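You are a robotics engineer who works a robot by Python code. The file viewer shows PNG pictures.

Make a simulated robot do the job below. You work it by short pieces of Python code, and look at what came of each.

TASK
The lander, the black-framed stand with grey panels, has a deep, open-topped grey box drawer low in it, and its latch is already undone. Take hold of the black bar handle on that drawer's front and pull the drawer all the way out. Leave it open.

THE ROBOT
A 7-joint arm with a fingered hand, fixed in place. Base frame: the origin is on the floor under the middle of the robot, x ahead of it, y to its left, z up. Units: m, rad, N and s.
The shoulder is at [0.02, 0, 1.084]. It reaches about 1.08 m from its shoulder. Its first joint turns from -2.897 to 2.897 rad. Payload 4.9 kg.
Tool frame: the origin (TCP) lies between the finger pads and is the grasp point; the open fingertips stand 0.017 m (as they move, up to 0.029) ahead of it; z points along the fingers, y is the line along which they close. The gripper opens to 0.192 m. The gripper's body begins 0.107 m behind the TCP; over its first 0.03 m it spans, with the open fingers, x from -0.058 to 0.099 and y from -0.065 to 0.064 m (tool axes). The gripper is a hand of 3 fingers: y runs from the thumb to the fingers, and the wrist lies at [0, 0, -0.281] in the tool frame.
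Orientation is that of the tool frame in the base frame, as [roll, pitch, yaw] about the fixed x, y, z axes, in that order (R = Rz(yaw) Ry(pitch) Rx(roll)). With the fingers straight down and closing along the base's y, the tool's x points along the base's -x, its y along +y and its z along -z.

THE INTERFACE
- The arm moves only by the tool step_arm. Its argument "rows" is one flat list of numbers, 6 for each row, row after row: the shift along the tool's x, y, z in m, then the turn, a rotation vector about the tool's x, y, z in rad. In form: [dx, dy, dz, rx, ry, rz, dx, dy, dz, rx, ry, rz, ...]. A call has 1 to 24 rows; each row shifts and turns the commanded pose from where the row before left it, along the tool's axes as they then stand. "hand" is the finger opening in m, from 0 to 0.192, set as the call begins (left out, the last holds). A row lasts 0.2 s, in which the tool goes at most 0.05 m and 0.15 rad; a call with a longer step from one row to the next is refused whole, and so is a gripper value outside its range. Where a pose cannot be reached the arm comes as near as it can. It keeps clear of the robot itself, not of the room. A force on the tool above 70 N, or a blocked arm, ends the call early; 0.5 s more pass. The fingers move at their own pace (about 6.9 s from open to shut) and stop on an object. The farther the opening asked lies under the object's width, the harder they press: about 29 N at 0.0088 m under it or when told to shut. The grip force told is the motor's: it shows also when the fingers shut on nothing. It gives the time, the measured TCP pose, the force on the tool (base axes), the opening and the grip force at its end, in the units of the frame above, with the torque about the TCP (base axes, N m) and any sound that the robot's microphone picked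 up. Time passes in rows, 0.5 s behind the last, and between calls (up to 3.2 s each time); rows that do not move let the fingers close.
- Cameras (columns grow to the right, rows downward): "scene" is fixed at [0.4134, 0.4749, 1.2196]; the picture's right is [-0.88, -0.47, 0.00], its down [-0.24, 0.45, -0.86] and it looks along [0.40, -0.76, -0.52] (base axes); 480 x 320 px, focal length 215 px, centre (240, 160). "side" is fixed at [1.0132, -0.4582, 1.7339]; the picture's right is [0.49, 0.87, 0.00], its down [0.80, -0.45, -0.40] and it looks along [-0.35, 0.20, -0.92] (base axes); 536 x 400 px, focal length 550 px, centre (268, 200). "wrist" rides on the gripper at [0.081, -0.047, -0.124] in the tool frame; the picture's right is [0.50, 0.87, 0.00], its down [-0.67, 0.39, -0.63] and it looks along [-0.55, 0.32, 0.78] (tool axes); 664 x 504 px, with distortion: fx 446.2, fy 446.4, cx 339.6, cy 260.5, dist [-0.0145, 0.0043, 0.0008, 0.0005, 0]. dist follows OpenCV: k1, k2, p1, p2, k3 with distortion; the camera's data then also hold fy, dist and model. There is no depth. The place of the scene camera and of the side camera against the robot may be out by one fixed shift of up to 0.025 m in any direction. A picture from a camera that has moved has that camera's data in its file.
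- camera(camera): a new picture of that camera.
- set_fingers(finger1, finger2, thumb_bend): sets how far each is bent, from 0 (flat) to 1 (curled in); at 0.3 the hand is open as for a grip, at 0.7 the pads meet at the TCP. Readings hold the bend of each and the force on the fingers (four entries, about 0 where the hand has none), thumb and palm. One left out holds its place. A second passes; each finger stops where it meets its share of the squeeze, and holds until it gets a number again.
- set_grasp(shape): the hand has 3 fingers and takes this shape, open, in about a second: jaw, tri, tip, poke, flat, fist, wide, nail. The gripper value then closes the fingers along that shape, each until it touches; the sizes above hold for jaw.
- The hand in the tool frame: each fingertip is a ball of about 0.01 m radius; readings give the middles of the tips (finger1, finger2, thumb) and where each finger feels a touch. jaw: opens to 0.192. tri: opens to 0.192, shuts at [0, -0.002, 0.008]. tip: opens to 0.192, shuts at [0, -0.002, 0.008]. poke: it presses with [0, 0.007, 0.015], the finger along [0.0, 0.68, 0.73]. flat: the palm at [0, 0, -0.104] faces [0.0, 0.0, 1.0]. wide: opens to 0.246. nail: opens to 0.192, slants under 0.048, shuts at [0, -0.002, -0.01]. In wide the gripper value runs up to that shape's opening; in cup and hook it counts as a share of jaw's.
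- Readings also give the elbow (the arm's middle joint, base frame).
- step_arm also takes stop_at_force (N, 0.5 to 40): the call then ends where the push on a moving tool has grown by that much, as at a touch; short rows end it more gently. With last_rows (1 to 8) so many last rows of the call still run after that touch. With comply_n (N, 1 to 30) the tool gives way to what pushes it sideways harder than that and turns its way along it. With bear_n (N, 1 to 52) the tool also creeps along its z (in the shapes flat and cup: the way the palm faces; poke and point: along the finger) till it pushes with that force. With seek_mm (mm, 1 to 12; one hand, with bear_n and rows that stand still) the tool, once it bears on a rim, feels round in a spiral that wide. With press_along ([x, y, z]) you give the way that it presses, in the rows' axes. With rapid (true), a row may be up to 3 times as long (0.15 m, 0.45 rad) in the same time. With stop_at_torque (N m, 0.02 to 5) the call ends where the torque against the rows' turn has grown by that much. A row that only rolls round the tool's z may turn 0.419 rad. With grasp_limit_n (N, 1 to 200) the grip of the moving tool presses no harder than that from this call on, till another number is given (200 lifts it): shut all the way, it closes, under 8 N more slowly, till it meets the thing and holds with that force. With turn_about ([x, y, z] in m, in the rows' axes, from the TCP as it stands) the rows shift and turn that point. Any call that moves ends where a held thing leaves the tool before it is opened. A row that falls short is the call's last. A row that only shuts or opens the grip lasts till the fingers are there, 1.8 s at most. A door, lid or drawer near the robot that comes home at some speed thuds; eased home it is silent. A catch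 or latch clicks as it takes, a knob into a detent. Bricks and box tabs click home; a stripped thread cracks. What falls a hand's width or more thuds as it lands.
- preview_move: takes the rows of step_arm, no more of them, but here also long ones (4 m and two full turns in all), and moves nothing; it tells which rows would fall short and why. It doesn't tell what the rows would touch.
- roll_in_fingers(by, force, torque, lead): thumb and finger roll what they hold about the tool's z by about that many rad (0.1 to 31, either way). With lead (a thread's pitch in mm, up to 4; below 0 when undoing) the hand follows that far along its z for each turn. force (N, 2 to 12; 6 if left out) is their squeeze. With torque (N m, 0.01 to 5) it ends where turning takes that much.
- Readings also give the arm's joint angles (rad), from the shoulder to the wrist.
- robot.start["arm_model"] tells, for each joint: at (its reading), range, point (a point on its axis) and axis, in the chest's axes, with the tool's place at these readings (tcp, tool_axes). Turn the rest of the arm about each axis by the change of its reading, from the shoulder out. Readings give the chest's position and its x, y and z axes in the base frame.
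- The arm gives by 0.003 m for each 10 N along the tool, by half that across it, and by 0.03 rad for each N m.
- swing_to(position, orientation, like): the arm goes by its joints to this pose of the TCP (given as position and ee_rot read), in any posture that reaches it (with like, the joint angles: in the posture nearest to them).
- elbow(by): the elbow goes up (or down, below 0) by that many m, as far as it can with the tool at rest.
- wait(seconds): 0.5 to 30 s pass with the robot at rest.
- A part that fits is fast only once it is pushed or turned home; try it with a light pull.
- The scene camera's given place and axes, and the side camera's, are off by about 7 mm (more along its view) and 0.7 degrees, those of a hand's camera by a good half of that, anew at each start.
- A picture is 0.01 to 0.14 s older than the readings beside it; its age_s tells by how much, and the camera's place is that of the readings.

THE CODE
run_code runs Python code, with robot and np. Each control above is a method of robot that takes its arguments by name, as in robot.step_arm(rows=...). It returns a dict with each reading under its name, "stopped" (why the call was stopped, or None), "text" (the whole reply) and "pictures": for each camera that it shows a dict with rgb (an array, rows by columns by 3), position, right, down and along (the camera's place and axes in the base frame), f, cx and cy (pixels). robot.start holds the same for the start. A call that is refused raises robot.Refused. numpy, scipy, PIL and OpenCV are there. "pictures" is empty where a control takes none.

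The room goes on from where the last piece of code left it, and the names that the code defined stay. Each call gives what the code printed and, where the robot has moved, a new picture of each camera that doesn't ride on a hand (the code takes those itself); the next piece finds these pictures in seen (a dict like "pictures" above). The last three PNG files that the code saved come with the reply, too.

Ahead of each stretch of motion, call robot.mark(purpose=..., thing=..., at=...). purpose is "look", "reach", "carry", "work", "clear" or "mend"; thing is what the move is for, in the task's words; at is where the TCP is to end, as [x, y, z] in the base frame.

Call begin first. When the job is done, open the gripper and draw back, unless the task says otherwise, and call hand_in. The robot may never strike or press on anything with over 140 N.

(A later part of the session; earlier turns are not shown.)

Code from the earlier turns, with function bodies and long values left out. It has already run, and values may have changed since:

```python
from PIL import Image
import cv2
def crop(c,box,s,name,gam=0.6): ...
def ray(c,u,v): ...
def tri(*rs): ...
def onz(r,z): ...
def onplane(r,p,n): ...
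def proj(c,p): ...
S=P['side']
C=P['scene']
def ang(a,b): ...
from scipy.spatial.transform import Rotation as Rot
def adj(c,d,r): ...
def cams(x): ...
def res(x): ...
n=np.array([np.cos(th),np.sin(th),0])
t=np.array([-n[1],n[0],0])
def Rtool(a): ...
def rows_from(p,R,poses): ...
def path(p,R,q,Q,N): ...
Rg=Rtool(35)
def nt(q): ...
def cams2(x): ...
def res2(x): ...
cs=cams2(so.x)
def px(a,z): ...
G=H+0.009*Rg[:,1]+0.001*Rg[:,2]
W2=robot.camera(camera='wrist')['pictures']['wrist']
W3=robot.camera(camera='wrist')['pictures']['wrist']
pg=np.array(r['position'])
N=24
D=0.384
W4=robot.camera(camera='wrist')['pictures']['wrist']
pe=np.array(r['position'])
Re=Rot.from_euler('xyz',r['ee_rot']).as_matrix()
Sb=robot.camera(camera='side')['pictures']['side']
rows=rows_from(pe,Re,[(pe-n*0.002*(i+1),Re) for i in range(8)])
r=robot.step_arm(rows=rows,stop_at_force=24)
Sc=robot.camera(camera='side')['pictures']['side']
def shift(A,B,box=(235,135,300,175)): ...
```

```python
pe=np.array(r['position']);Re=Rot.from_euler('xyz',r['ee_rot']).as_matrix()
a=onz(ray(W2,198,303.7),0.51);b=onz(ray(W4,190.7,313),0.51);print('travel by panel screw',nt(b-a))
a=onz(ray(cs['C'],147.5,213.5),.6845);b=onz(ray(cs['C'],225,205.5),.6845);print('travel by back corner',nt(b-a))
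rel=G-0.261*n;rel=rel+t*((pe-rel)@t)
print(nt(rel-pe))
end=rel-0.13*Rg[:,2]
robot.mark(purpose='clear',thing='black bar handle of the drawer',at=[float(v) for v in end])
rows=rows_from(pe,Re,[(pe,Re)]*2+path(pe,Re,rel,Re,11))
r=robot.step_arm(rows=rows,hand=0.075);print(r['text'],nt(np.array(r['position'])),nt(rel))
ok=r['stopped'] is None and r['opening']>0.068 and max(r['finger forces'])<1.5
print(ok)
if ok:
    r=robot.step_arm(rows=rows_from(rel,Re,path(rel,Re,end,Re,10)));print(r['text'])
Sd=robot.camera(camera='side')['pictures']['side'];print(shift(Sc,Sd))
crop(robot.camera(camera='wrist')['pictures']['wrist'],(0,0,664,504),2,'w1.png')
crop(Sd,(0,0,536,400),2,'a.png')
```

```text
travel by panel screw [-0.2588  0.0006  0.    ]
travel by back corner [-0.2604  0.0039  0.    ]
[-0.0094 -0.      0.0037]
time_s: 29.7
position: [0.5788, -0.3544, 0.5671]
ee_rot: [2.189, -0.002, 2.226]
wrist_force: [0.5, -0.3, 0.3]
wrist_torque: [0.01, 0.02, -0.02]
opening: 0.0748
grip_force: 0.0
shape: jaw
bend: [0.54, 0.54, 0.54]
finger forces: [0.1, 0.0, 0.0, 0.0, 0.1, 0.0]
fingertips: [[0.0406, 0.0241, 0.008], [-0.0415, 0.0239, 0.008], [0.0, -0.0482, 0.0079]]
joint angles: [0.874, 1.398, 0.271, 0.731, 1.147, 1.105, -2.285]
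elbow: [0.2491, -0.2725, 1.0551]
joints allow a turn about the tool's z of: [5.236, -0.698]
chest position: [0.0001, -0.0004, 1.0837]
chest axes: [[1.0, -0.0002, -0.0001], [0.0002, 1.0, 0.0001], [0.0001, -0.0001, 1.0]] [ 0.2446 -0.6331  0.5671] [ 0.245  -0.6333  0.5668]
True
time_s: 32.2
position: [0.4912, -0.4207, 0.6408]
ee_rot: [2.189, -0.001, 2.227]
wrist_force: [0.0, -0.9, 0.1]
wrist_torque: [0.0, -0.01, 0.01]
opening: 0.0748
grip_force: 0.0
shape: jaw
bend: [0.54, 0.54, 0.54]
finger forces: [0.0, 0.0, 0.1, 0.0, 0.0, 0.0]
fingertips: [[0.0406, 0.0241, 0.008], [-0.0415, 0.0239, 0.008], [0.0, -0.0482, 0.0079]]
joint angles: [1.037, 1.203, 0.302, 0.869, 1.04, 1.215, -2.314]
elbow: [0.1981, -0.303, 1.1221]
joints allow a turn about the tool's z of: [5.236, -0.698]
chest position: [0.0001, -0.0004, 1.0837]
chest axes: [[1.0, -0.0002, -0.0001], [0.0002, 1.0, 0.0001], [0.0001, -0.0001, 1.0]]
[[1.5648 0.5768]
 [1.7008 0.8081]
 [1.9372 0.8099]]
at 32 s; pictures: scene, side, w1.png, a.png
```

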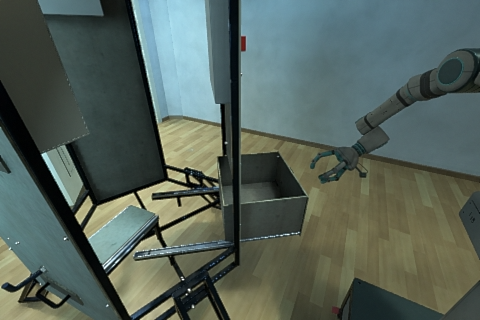

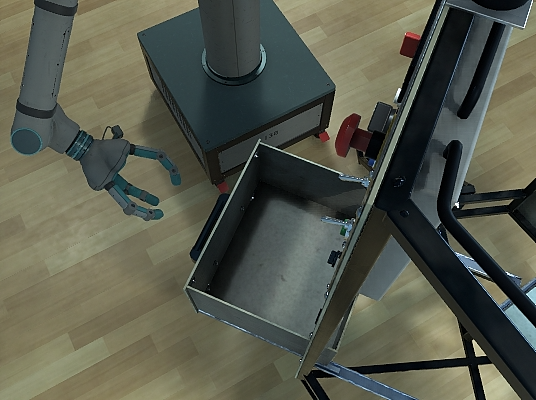

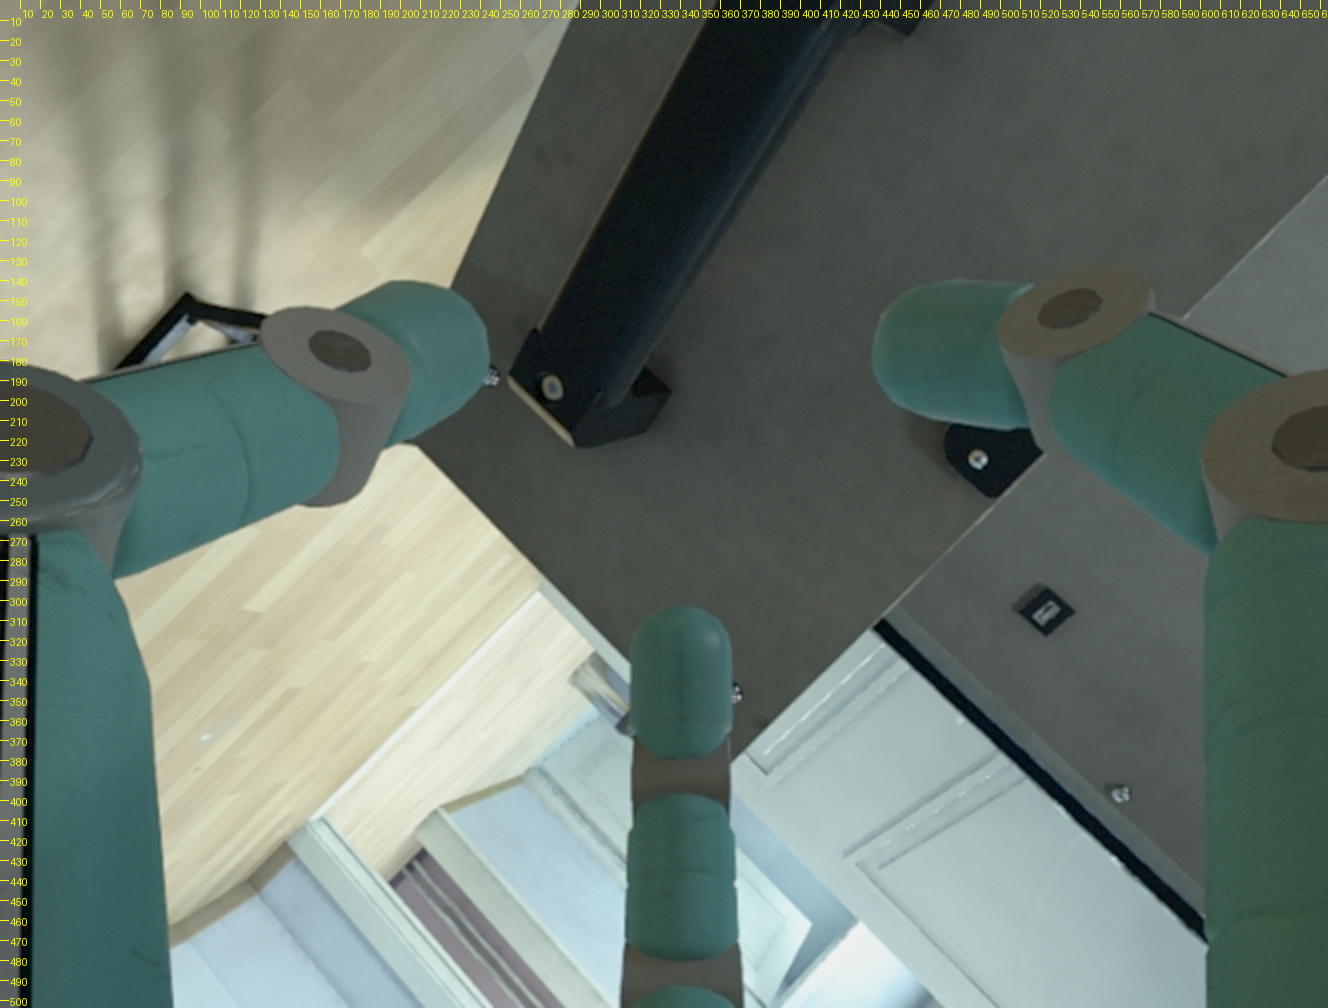

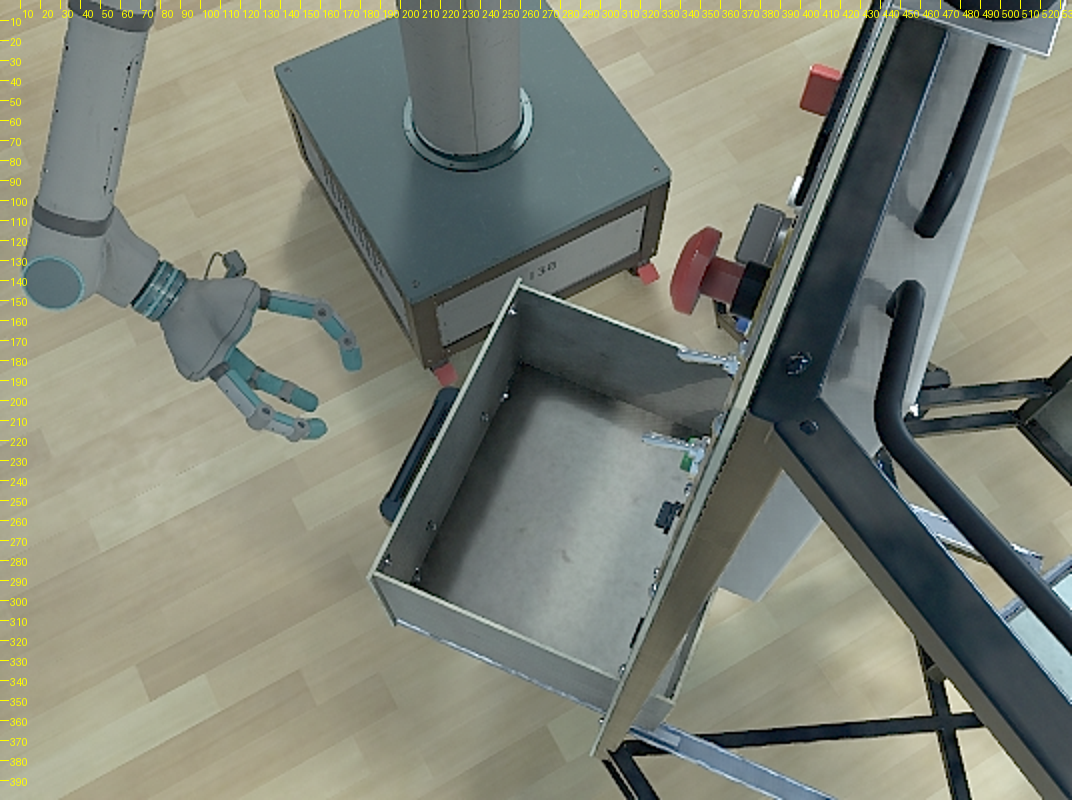

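```python
robot.wait(seconds=1.5)
Se=robot.camera(camera='side')['pictures']['side'];Ce=robot.camera(camera='scene')['pictures']['scene']
print(shift(Sd,Se));s=shift(Sc,Se)[1]
print('back from stop',nt(onz(ray(cs['S'],184+s[0],286+s[1]),.685)-onz(ray(cs['S'],184,286),.685)))
Image.fromarray(np.hstack([S['rgb'],Se['rgb'],np.clip(3*np.abs(S['rgb'].astype(int)-Se['rgb']),0,255).astype(np.uint8)])).save('a.png')
Image.fromarray(np.hstack([C['rgb'],Ce['rgb'],np.clip(3*np.abs(C['rgb'].astype(int)-Ce['rgb']),0,255).astype(np.uint8)])).save('c.png')
```

```text
[[-0.0046 -0.0092]
 [ 0.0012  0.0074]
 [-0.0097  0.0017]]
back from stop [ 0.0037 -0.0002  0.    ]
at 34 s; pictures: scene, side, a.png, c.png
```

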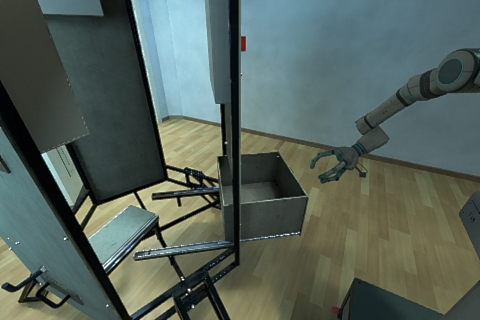

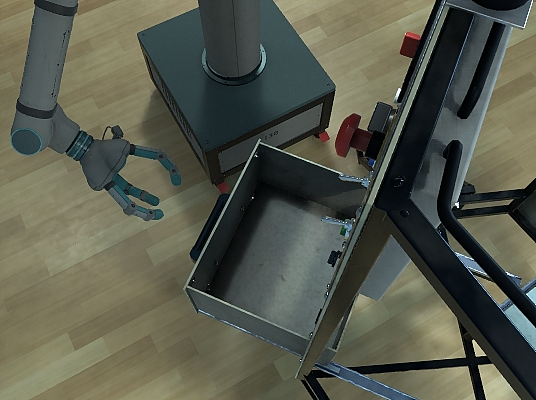

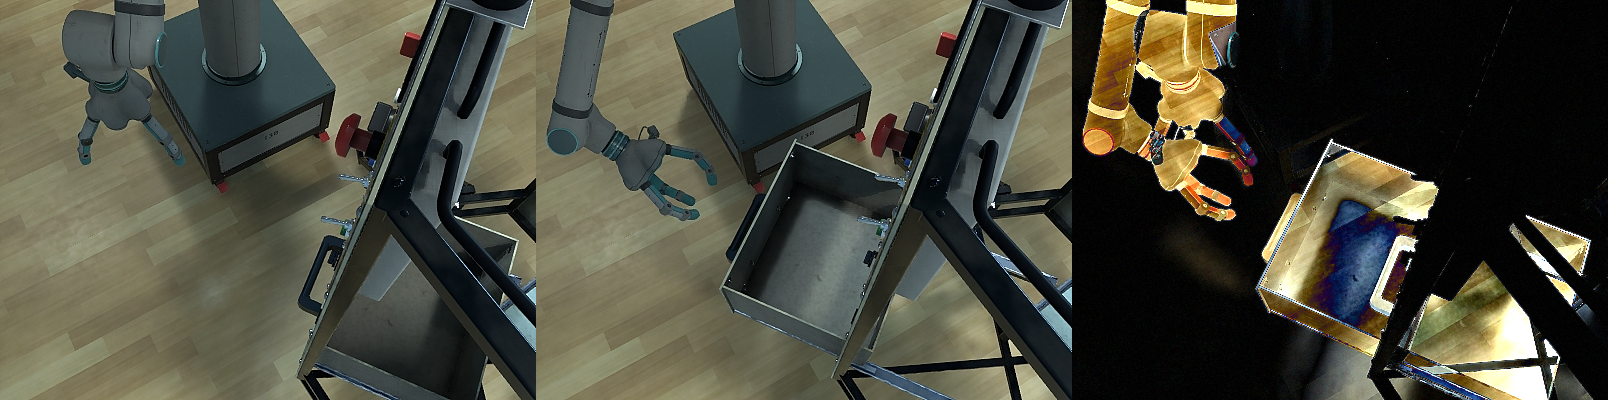

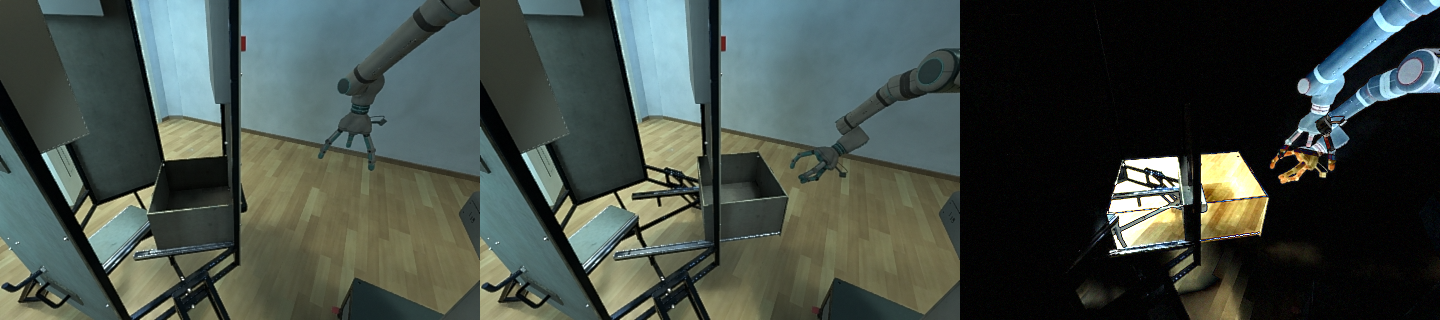

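Request:
hand_in()

```text
Handed in.
```

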